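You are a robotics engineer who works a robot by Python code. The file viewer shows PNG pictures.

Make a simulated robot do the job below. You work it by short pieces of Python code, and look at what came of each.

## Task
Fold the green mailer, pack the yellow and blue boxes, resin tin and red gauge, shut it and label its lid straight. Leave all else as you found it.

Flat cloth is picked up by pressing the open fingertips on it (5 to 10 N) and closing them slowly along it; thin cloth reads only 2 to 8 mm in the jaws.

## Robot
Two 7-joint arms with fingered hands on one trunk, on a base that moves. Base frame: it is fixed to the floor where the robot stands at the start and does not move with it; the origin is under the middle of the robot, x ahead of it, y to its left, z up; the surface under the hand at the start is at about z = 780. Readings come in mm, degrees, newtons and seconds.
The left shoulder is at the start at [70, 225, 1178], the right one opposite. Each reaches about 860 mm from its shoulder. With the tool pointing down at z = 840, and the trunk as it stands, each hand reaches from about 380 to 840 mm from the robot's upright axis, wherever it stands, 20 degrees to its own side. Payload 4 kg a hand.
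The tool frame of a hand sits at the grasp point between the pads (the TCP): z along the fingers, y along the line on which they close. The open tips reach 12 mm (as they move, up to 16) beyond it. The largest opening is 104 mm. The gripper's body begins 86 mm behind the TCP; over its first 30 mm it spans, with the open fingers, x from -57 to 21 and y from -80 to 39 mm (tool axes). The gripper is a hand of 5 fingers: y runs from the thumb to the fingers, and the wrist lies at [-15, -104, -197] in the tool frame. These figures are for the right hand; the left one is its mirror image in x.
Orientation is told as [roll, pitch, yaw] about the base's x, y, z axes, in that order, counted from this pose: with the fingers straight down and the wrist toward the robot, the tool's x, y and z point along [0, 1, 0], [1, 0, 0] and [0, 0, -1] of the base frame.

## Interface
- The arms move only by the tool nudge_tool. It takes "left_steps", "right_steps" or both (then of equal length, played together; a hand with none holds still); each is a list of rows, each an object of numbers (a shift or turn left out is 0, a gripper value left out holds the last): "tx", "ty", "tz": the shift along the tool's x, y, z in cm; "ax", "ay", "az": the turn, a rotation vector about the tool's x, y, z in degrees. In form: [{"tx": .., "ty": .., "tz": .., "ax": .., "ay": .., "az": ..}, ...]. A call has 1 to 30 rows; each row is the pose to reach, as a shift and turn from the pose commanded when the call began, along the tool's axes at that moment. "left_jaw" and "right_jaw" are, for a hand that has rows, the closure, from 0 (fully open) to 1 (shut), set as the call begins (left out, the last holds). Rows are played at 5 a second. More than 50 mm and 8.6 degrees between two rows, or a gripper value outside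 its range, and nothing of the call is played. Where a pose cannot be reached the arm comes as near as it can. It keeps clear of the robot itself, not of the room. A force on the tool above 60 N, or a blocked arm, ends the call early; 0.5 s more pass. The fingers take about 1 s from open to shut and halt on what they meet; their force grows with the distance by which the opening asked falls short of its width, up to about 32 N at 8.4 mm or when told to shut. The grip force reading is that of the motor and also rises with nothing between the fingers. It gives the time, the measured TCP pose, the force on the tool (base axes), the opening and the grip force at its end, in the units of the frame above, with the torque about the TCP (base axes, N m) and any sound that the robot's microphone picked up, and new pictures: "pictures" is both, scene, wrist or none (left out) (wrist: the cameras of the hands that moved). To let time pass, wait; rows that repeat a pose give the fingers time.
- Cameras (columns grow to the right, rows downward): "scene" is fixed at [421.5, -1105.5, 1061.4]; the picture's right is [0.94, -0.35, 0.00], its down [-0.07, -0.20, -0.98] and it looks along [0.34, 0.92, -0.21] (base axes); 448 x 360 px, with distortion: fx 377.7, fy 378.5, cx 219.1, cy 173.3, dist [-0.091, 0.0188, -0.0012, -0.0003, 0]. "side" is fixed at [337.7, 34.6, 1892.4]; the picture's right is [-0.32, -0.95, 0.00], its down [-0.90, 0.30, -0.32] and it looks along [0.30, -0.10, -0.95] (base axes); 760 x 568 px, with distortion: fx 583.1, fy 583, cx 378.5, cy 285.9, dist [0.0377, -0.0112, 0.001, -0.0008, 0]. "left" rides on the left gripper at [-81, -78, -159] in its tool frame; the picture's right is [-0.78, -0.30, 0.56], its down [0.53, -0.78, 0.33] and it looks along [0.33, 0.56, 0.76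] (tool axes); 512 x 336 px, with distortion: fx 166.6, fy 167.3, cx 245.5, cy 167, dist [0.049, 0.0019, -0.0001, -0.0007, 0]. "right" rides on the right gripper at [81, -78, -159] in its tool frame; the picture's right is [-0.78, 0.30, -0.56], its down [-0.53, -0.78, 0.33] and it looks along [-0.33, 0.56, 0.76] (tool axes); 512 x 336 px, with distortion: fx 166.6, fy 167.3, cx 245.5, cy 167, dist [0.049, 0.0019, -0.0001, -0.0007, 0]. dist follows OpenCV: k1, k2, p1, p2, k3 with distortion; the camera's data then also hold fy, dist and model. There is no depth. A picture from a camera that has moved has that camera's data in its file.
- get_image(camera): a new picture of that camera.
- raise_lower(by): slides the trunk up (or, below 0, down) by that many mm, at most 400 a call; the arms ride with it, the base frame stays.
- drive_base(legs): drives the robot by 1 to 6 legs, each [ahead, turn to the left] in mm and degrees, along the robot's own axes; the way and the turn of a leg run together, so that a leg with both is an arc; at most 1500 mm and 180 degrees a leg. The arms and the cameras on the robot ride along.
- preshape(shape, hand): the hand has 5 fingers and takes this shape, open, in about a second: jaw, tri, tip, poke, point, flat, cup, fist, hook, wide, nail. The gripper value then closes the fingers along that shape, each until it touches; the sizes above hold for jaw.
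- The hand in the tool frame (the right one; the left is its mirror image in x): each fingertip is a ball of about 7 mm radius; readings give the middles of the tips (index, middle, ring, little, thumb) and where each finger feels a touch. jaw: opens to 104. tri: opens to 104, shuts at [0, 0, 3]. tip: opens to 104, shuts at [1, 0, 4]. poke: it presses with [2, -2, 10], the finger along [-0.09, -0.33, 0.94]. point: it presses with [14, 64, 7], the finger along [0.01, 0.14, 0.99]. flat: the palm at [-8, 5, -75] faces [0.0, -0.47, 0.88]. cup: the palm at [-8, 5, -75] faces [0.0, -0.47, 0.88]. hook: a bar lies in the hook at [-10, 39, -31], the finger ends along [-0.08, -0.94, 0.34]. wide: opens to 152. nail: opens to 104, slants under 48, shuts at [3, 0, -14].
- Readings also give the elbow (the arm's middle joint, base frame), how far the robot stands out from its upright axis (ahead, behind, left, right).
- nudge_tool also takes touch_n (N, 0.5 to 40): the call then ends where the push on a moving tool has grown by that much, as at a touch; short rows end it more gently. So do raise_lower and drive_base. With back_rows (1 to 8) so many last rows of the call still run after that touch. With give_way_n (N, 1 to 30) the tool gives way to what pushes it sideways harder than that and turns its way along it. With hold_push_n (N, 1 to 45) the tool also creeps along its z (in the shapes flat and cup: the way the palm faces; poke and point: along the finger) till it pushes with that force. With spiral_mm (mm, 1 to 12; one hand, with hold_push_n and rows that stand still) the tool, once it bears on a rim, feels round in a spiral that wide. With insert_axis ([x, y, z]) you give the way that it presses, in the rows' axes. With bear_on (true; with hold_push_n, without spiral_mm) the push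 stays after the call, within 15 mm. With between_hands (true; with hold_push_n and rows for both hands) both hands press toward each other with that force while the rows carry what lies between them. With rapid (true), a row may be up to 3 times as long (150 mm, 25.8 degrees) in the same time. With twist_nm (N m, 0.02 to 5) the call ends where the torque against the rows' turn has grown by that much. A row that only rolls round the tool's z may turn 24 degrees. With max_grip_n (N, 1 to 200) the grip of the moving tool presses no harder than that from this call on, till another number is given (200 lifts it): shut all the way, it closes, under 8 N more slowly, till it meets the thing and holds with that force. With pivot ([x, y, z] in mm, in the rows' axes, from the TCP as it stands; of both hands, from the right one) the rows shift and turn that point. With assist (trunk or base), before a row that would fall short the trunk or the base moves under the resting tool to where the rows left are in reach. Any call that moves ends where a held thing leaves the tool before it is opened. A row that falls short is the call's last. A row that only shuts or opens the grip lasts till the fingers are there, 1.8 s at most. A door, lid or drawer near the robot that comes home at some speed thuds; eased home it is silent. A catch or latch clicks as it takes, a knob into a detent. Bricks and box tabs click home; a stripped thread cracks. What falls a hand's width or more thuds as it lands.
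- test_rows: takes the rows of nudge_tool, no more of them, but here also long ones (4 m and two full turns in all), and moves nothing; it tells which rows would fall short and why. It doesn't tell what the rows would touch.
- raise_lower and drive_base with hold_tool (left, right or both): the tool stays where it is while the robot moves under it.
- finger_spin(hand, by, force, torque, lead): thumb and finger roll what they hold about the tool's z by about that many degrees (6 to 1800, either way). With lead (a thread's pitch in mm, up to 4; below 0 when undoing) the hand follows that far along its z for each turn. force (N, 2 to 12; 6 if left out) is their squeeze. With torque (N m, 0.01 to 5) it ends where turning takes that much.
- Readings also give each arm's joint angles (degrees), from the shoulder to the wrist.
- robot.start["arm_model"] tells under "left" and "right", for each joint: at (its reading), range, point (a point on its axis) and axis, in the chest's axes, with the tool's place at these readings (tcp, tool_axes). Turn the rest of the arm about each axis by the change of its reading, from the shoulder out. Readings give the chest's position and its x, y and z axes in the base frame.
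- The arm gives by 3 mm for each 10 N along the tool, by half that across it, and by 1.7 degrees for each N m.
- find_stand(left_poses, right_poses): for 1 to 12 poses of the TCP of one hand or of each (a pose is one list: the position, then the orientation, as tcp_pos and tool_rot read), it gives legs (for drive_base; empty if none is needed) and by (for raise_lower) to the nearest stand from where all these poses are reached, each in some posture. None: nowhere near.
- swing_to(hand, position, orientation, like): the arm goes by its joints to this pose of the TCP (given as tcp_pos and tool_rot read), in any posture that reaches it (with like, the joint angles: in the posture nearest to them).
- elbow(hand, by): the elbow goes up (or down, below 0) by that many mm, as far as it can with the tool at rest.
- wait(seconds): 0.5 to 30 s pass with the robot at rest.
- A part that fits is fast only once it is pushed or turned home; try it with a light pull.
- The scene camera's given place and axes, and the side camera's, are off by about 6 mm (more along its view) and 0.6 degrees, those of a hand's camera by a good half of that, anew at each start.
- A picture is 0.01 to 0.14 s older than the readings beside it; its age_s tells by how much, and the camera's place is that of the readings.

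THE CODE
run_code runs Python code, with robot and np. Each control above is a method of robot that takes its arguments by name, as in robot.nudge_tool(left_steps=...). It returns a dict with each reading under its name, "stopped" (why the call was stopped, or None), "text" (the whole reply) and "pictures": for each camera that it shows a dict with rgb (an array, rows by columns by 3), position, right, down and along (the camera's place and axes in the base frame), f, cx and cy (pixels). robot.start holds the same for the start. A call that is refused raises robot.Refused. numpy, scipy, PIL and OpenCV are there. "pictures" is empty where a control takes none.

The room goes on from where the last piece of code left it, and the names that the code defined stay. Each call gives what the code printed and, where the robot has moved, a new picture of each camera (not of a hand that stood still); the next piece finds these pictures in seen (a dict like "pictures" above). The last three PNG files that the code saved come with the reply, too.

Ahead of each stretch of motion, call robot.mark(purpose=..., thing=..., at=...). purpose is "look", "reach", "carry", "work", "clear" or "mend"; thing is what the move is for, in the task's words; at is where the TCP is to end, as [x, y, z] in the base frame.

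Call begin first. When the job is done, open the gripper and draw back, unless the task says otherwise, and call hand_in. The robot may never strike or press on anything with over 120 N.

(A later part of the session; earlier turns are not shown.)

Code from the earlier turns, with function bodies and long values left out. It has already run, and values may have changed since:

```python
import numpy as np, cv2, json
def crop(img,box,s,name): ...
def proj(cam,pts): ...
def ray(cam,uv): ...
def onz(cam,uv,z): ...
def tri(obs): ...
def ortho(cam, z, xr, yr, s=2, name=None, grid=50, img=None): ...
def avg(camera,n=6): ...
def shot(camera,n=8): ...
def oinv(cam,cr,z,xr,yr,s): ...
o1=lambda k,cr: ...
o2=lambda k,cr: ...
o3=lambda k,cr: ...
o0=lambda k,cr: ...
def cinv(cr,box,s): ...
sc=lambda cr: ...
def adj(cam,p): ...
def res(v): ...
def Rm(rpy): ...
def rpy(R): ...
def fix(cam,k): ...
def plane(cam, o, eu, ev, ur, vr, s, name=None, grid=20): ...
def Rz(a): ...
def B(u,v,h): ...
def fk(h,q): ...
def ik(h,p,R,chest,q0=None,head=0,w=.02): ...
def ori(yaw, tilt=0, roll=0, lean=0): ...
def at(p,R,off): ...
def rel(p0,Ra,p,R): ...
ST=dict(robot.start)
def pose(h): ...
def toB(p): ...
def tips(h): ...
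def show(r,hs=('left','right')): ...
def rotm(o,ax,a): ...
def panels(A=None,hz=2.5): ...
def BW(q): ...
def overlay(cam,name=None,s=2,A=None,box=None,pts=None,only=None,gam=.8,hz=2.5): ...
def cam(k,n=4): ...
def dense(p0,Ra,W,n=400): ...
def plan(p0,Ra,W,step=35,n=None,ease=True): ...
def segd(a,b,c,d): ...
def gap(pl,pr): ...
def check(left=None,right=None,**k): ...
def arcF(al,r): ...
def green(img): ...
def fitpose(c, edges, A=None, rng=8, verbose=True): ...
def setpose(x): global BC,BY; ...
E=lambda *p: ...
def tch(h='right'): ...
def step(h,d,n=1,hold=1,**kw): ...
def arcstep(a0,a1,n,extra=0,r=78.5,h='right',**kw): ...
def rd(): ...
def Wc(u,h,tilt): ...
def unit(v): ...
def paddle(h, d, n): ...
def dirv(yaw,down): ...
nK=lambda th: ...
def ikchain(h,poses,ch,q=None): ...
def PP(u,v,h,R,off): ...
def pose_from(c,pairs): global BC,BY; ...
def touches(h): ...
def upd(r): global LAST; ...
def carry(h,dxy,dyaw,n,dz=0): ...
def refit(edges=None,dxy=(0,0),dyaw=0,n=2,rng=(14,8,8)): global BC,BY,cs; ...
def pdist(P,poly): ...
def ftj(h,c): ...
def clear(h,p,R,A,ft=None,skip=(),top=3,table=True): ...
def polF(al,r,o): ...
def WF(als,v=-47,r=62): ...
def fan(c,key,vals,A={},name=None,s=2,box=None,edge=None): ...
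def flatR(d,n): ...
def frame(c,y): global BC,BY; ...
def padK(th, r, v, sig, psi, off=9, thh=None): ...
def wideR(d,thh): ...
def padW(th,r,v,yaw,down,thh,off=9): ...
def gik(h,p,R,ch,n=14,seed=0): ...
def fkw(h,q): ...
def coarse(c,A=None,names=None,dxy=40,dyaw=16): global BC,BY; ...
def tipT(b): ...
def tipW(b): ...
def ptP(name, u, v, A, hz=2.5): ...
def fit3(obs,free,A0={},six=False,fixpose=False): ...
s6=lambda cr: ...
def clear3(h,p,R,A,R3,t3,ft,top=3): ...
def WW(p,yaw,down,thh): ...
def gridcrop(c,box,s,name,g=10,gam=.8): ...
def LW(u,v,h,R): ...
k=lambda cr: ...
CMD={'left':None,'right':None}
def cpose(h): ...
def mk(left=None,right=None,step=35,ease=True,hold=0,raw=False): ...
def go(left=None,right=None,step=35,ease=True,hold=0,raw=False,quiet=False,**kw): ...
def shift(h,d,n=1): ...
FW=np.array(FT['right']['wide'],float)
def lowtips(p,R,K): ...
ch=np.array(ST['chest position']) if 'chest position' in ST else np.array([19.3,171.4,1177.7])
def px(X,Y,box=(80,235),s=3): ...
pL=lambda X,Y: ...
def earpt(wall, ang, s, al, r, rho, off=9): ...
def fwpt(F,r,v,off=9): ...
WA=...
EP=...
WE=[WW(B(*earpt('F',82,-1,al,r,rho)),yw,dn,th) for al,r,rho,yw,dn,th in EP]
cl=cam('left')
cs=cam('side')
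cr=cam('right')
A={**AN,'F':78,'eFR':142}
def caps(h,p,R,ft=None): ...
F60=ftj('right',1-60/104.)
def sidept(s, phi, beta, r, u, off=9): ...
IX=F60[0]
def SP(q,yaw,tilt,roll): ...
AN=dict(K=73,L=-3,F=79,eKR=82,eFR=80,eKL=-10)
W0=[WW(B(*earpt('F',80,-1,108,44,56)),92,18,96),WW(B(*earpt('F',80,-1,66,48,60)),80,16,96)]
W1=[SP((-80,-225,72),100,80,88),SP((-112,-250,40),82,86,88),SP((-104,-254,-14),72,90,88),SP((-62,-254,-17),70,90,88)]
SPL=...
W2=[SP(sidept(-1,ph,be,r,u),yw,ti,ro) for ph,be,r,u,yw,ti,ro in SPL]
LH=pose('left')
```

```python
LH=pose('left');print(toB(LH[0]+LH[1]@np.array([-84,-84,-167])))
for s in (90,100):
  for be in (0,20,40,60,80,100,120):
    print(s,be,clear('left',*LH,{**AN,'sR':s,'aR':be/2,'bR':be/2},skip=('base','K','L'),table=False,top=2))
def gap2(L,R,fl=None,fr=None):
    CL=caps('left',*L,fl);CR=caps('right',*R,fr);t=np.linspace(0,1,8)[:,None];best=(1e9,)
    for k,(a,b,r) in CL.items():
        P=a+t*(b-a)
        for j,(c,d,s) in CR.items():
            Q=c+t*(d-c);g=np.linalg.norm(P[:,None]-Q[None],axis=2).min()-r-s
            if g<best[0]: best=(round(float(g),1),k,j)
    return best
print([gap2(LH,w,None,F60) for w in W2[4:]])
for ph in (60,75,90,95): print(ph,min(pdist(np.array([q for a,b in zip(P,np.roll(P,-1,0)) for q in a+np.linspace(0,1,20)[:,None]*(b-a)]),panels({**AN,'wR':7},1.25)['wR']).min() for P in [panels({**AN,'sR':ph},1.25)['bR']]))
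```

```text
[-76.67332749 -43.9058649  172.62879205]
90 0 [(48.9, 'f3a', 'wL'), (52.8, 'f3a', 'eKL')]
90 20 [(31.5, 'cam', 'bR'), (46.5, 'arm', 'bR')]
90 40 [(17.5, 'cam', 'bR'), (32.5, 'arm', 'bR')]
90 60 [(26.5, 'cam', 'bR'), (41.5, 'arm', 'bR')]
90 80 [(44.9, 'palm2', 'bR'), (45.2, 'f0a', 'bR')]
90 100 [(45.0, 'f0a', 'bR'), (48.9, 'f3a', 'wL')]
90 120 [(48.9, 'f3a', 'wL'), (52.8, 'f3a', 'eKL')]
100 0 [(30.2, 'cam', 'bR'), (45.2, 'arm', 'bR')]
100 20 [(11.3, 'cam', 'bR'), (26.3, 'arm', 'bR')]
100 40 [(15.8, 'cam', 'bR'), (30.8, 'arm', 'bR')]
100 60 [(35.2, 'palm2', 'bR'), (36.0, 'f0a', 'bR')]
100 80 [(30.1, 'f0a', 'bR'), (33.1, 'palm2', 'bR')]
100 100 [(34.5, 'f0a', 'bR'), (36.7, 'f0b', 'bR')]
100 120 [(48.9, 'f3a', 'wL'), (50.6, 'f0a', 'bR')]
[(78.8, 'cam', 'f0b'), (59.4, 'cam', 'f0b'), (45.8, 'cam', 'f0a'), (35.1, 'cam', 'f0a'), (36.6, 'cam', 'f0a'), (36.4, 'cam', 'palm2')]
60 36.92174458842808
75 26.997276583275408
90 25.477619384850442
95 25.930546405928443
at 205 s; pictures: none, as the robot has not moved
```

```python
robot.mark(purpose='reach',thing='green mailer right side wall',at=W1[-1][0].tolist())
W0b=W0+[WW(B(-52,-190,58),72,14,94)]
r=go(right=W0b,step=35,quiet=True)
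W1=[SP((-84,-232,72),98,82,88),SP((-112,-250,40),82,86,88),SP((-104,-254,-14),72,90,88),SP((-64,-254,-17),70,90,88)]
r=go(right=W1,step=35,right_jaw=0.605)
print(ST['right_fingertips'])
cs=cam('side');cr=cam('right');cl=cam('left')
overlay(cs,'a.png',3,AN,box=(80,235,460,568));overlay(cr,'c.png',2.5,AN)
```

```text
right off aim [-1.4 -0.2 -0.8] 
t 209.3 stopped: None
  > left_touch: [-, -, -, -, [-4.5, -12.8, 12.4]]
  > right joints allow a turn about the tool's z of: [220.0, -140.0]
  right tcpB [-101.1 -245.   -25.1] rot [90.2, -1.8, -23.2] F [-0.2, -0.3, 0.3] w 58.6 g 0.1 q [-38, 4, 14, 96, 131, -53, -41] elb [-96, -80, 906]
     indexB [ -65.5 -254.1  -17.9] thumbB [-134.4 -229.7  -26.2]
[[6.0, 36.8, 3.8], [-11.2, 36.9, 3.2], [-28.2, 37.6, 0.1], [-42.8, 40.7, -11.4], [0.0, -36.6, 2.8]]
at 209 s; pictures: scene, right, side, a.png, c.png
```

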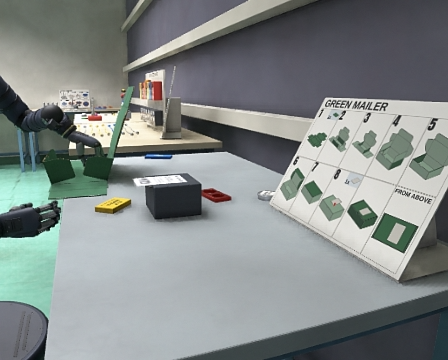

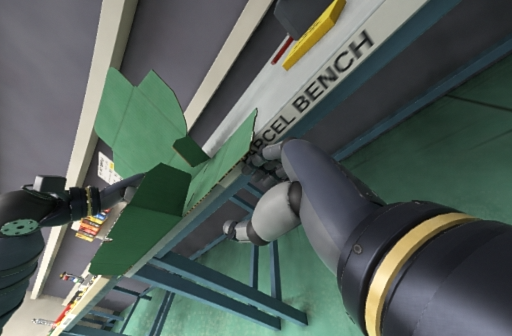

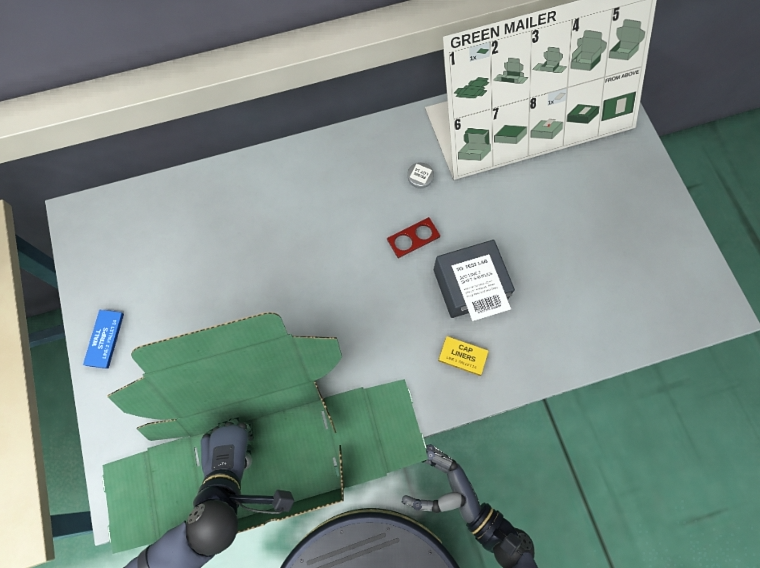

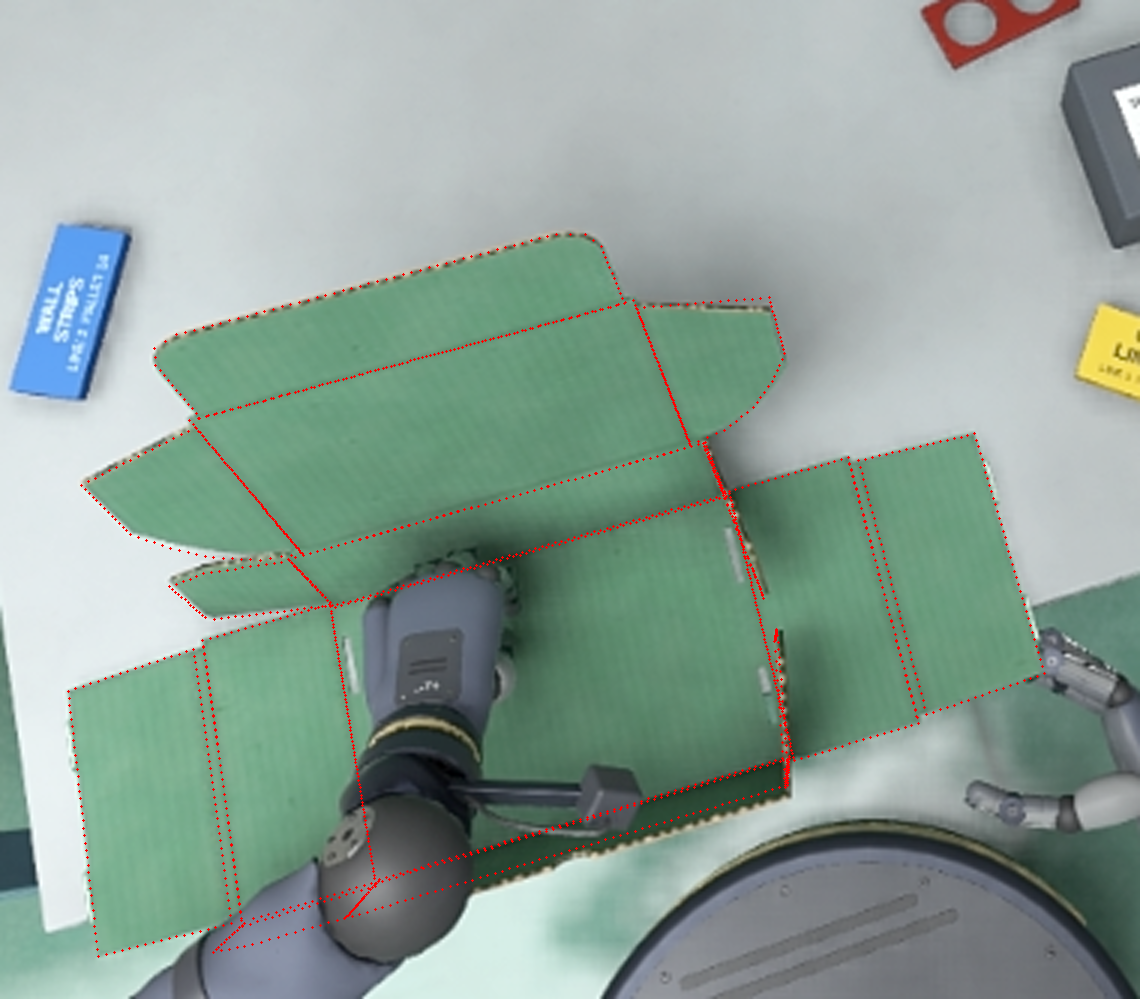

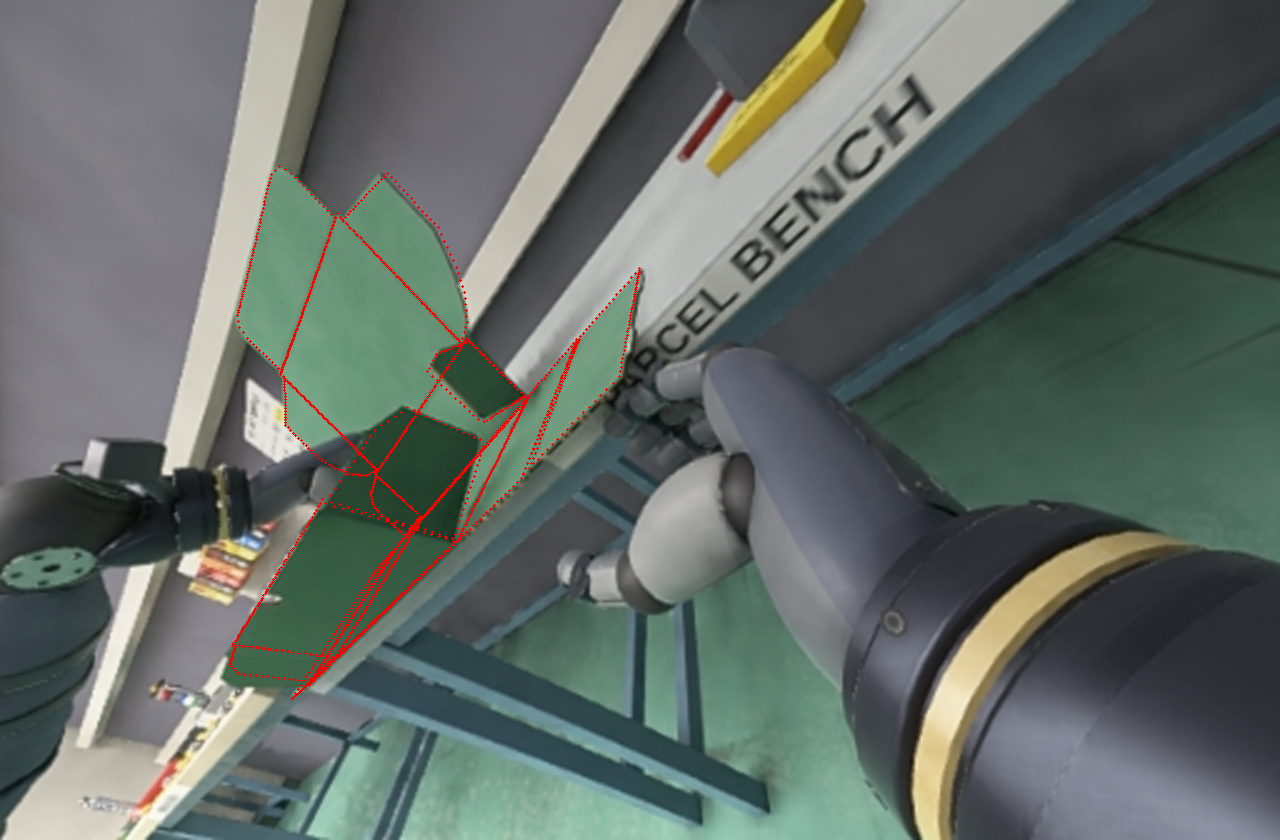

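```python
F60=np.array(ST['right_fingertips'],float)
robot.mark(purpose='work',thing='green mailer right side wall',at=W2[5][0].tolist())
r=go(right=W2[:6],step=24,hold=1)
print(touches('right'),ST['left_force'])
cs=cam('side');cr=cam('right');cl=cam('left')
A={**AN,'F':75,'sR':91,'aR':12,'bR':12,'eKR':90,'eFR':90}
overlay(cs,'a.png',4,A,box=(180,310,420,540));overlay(cl,'b.png',2.5,A);overlay(cr,'c.png',2.5,A)
```

```text
right off aim [0.3 0.9 0.2] 
t 214.0 stopped: None
  > left_touch: [-, -, -, -, [-3.0, -13.5, 12.1]]
  > right_touch: [[10.4, 40.3, 12.1], -, -, -, -]
  > right joints allow a turn about the tool's z of: [210.0, -130.0]
  right tcpB [ -11.8 -128.9  109.9] rot [-0.5, -57.0, 87.8] F [-0.9, -2.4, 0.7] w 59.4 g 0.1 q [2, 21, -6, 102, 113, -77, -80] elb [116, -170, 868]
     indexB [ -18.1 -105.7  138.7] thumbB [ -11.3 -147.4   76.5]
[(0, [-22.5, -96.8, 137.1])] [-0.1, 0.9, 25.0]
at 214 s; pictures: scene, right, side, a.png, b.png, c.png
```

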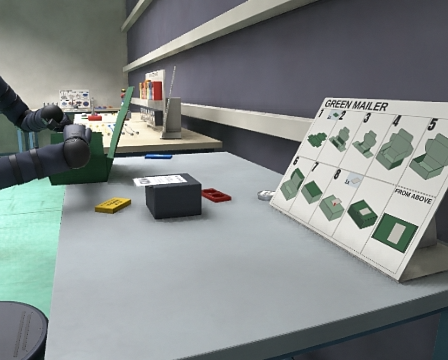

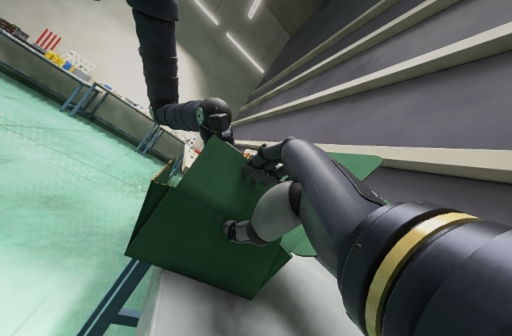

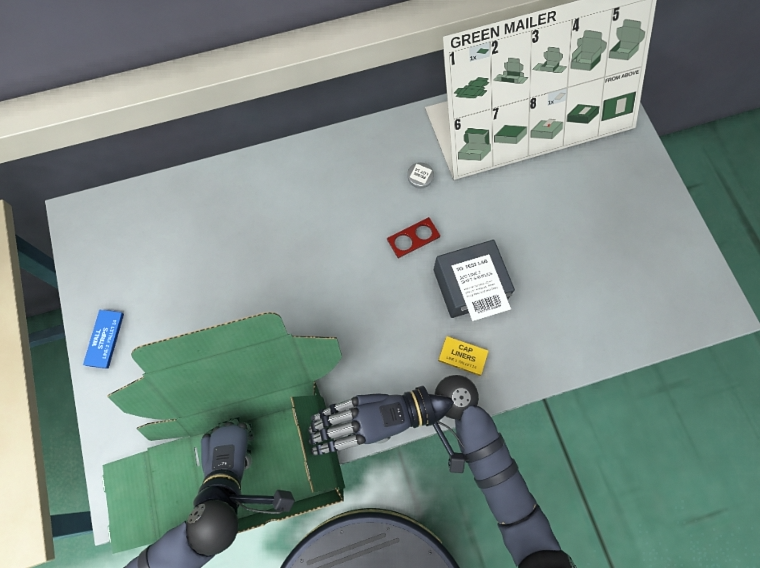

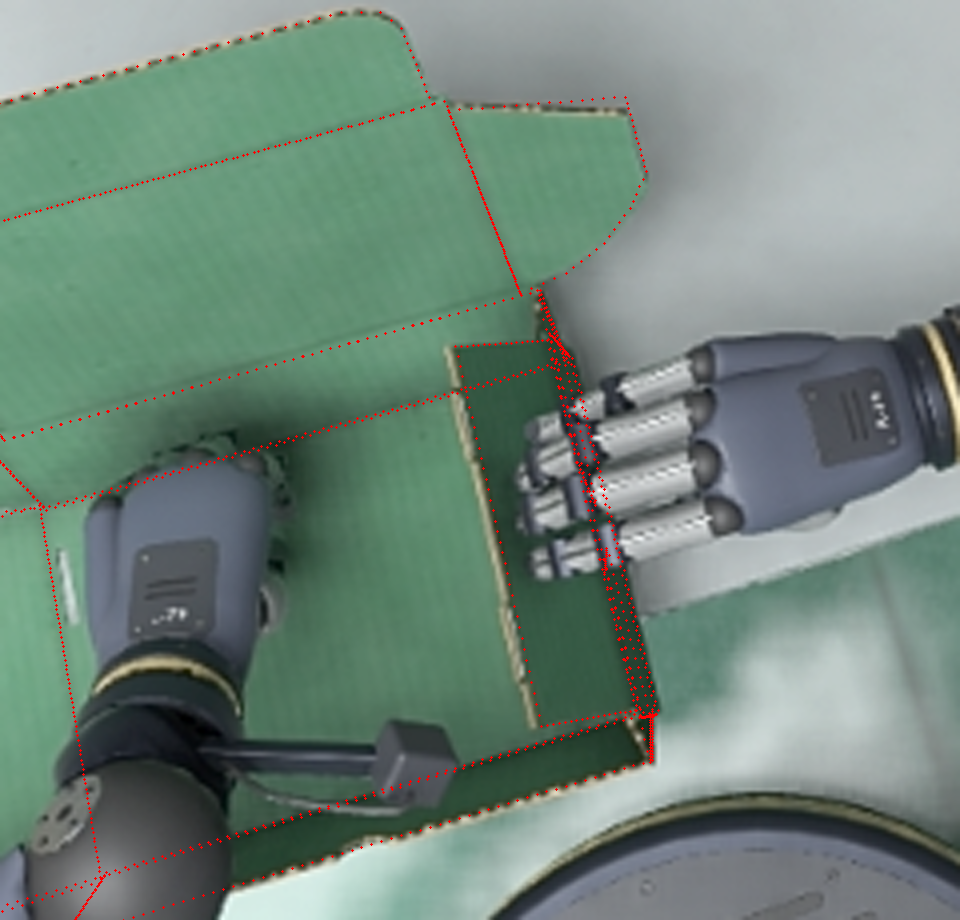

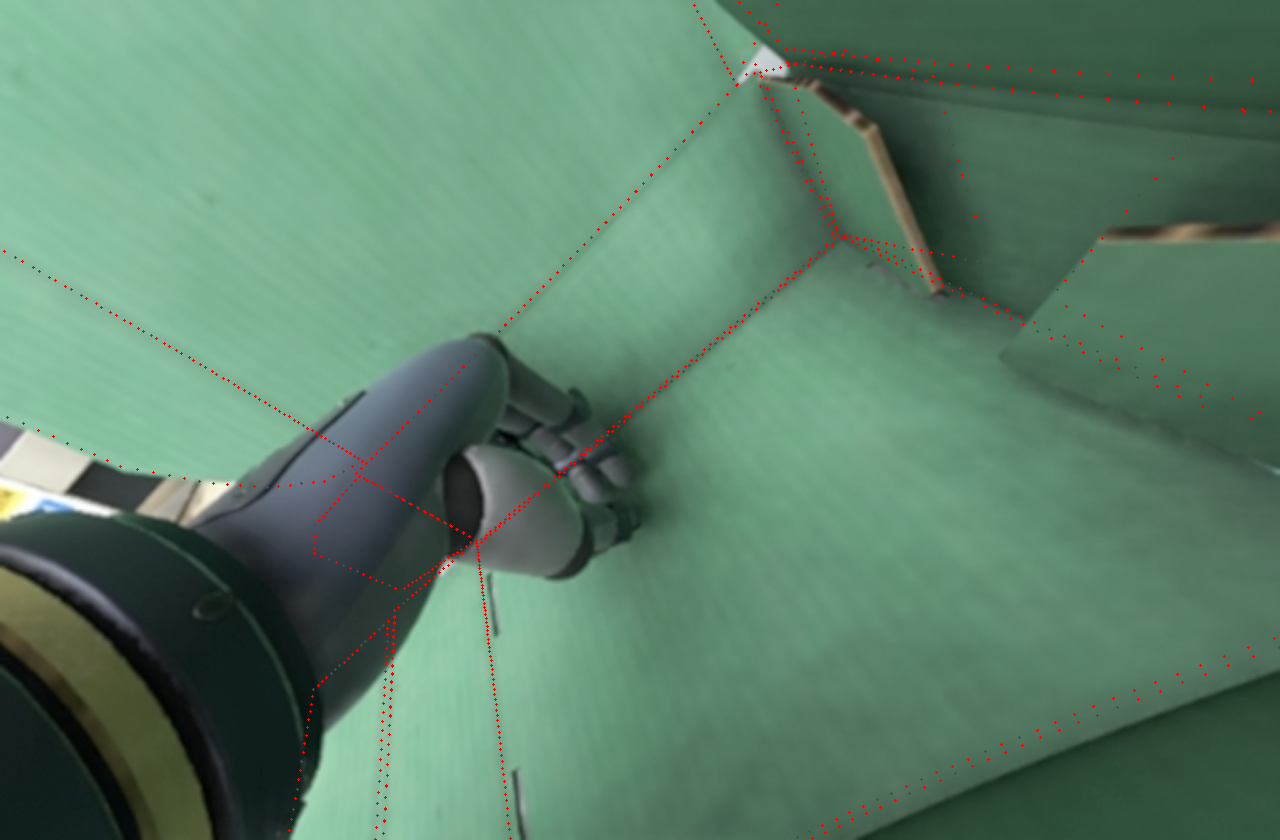

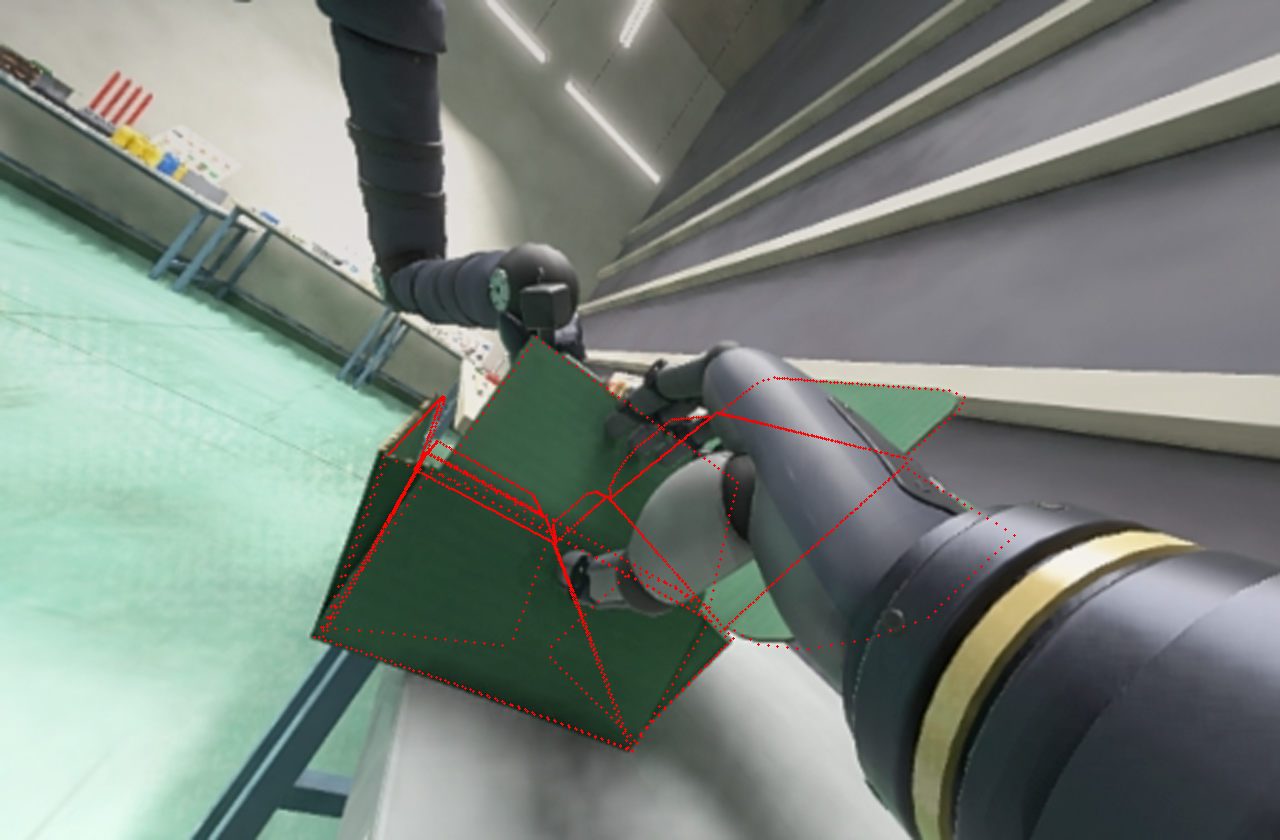

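```python
robot.mark(purpose='work',thing='green mailer right inner wall',at=W2[-1][0].tolist())
r=go(right=W2[6:],step=16,hold=1)
print(touches('right'),ST['left_force'])
cs=cam('side');cr=cam('right');cl=cam('left')
A={**AN,'F':80,'K':78,'sR':91,'aR':59,'bR':59,'eKR':95,'eFR':95}
overlay(cs,'a.png',4,A,box=(180,310,420,540));overlay(cl,'b.png',2.5,A);overlay(cr,'c.png',2.5,A)
```

```text
right off aim [ 4.2  4.9 33. ] 
t 217.6 stopped: stopped in row 15 (right hand): the force on the tool passed its limit at 62 N (the readings are from after the stop); the commanded pose is now the measured one
  > left_touch: [-, -, -, -, [-5.3, -20.5, 13.1]]
  > right_touch: [-, [-8.3, 31.3, 12.3], -, -, -]
  > right joints allow a turn about the tool's z of: [120.0, -170.0]
  > stops so far: 1, the hardest at 62 N
  > stopped in row 15 (right hand): the force on the tool passed its limit at 62 N (the readings are from after the stop); the commanded pose is now the measured one
  right tcpB [ -8.1 -95.6  92.9] rot [-0.6, -15.2, 87.3] F [1.2, -0.9, 6.3] w 58.2 g 0.0 q [20, 27, -27, 117, 74, -79, -41] elb [210, -195, 902]
     indexB [-14.3 -58.9  97.3] thumbB [  -6.8 -131.1   80.6]
[(1, [0.2, -62.2, 89.3])] [3.1, -0.1, 7.5]
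at 218 s; hardest force stop 62 N; pictures: scene, right, left, side, a.png, b.png, c.png
```

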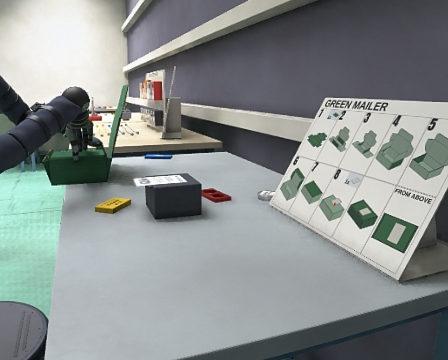

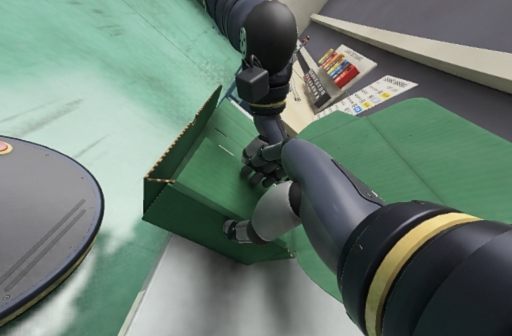

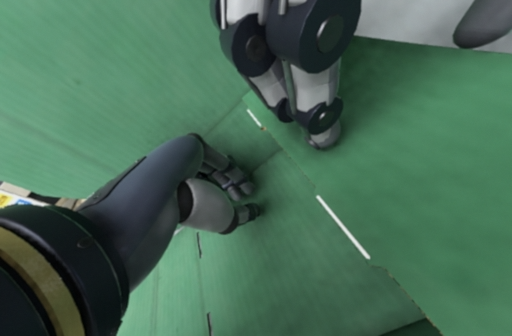

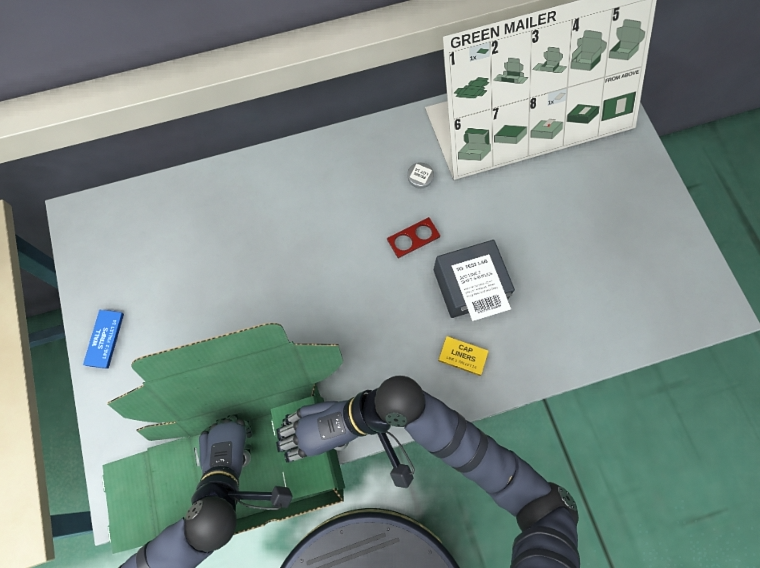

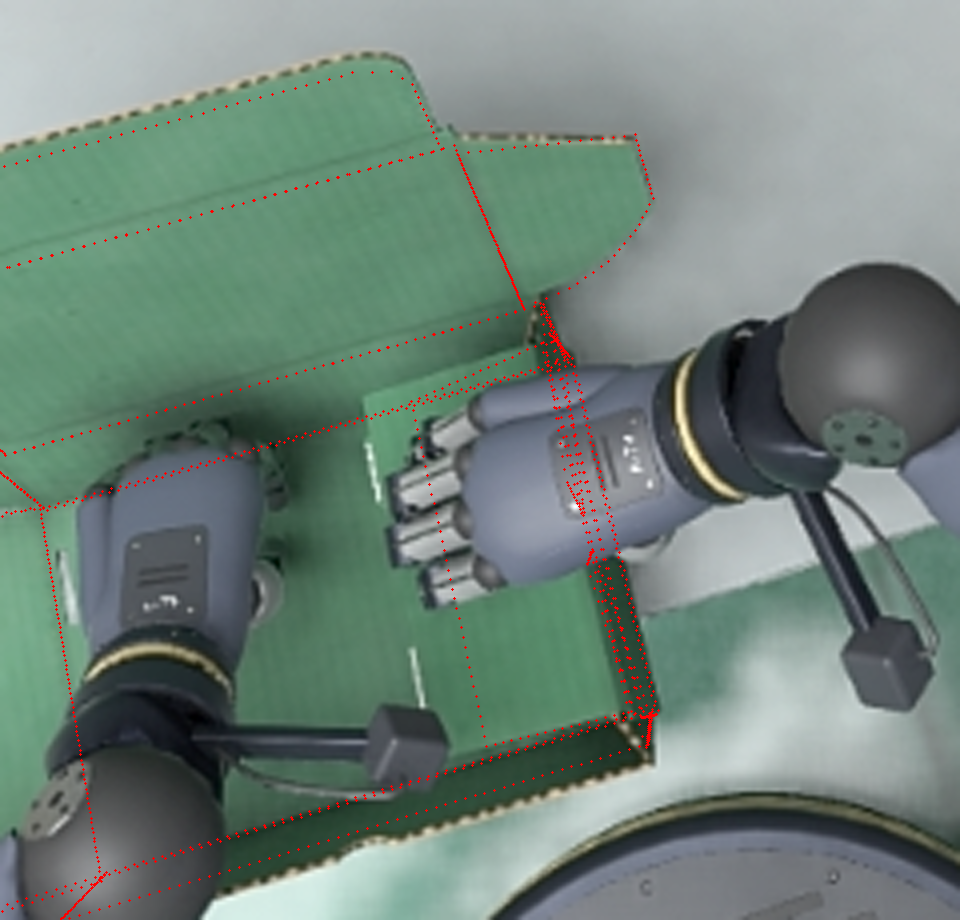

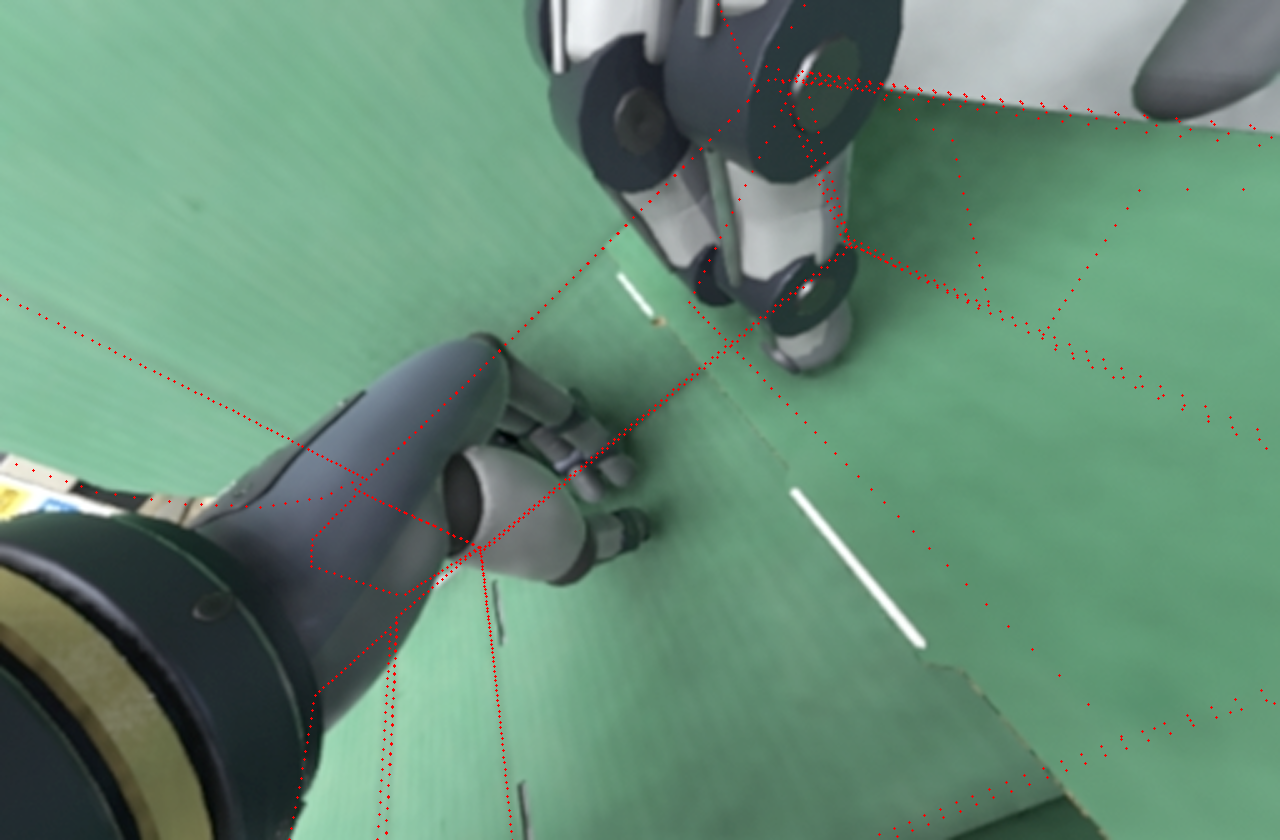

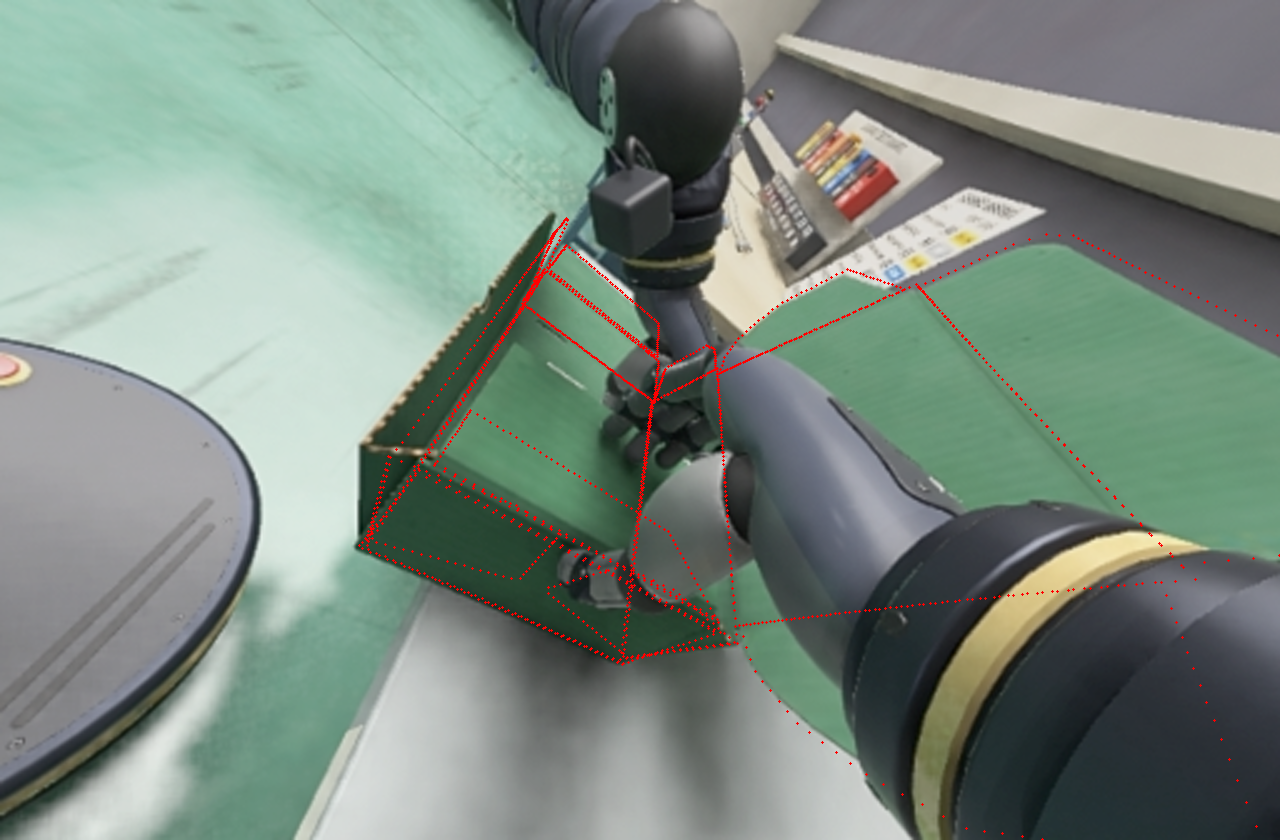

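```python
CMD['left']=None;CMD['right']=None
WR=[SP((-16,-72,112),90,28,0),SP((-18,-112,134),90,48,0),SP((-18,-160,134),90,58,0)]
PLr=plan(*cpose('right'),WR,22)
pl,Rl=pose('left')
n=len(PLr);print(n)
PLl=[(pl,Rl)]*(n-2)+plan(pl,Rl,[(pl+[-4,1,22],Rl),(B(0,32,85),ori(-4,12))],30)
PLr+=[PLr[-1]]*(len(PLl)-n)
print(min(gap2(a,b,None,F60) for a,b in zip(PLl,PLr)))
robot.mark(purpose='mend',thing='green mailer right side wall',at=WR[-1][0].tolist())
r=go(left=PLl,right=PLr,raw=True)
cs=cam('side');cr=cam('right');cl=cam('left')
A={**AN,'F':72,'K':76,'sR':65,'aR':22,'bR':22,'eKR':90,'eFR':90}
overlay(cs,'a.png',3,A,box=(80,235,460,568));overlay(cl,'b.png',2.5,A);overlay(cr,'c.png',2.5,A)
```

```text
10
(26.0, 'cam', 'f0a')
left off aim [-1.4 -0.1 -5.8] 
right off aim [-0.8 -0.3 -0.8] 
t 221.1 stopped: None
  > left joints allow a turn about the tool's z of: [300.0, -60.0]
  > right joints allow a turn about the tool's z of: [210.0, -120.0]
  > stops so far: 1, the hardest at 62 N
  left tcpB [-1.4 31.9 79.2] rot [0.2, -11.8, -7.0] F [-0.3, -0.3, -0.5] w 5.9 g 0.1 q [30, 37, -65, 136, -1, -91, 65] elb [234, 582, 945]
     indexB [ 9.1 24.8 77.2] thumbB [-11.4  32.6  74.4]
  right tcpB [ -12.8 -182.8  103.6] rot [0.5, -56.5, 86.3] F [-0.3, -0.2, -0.3] w 57.2 g 0.0 q [0, 26, -1, 99, 119, -82, -82] elb [109, -197, 881]
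     indexB [ -17.6 -159.7  131.9] thumbB [ -11.9 -201.3   71. ]
at 221 s; pictures: scene, right, left, side, a.png, b.png, c.png
```

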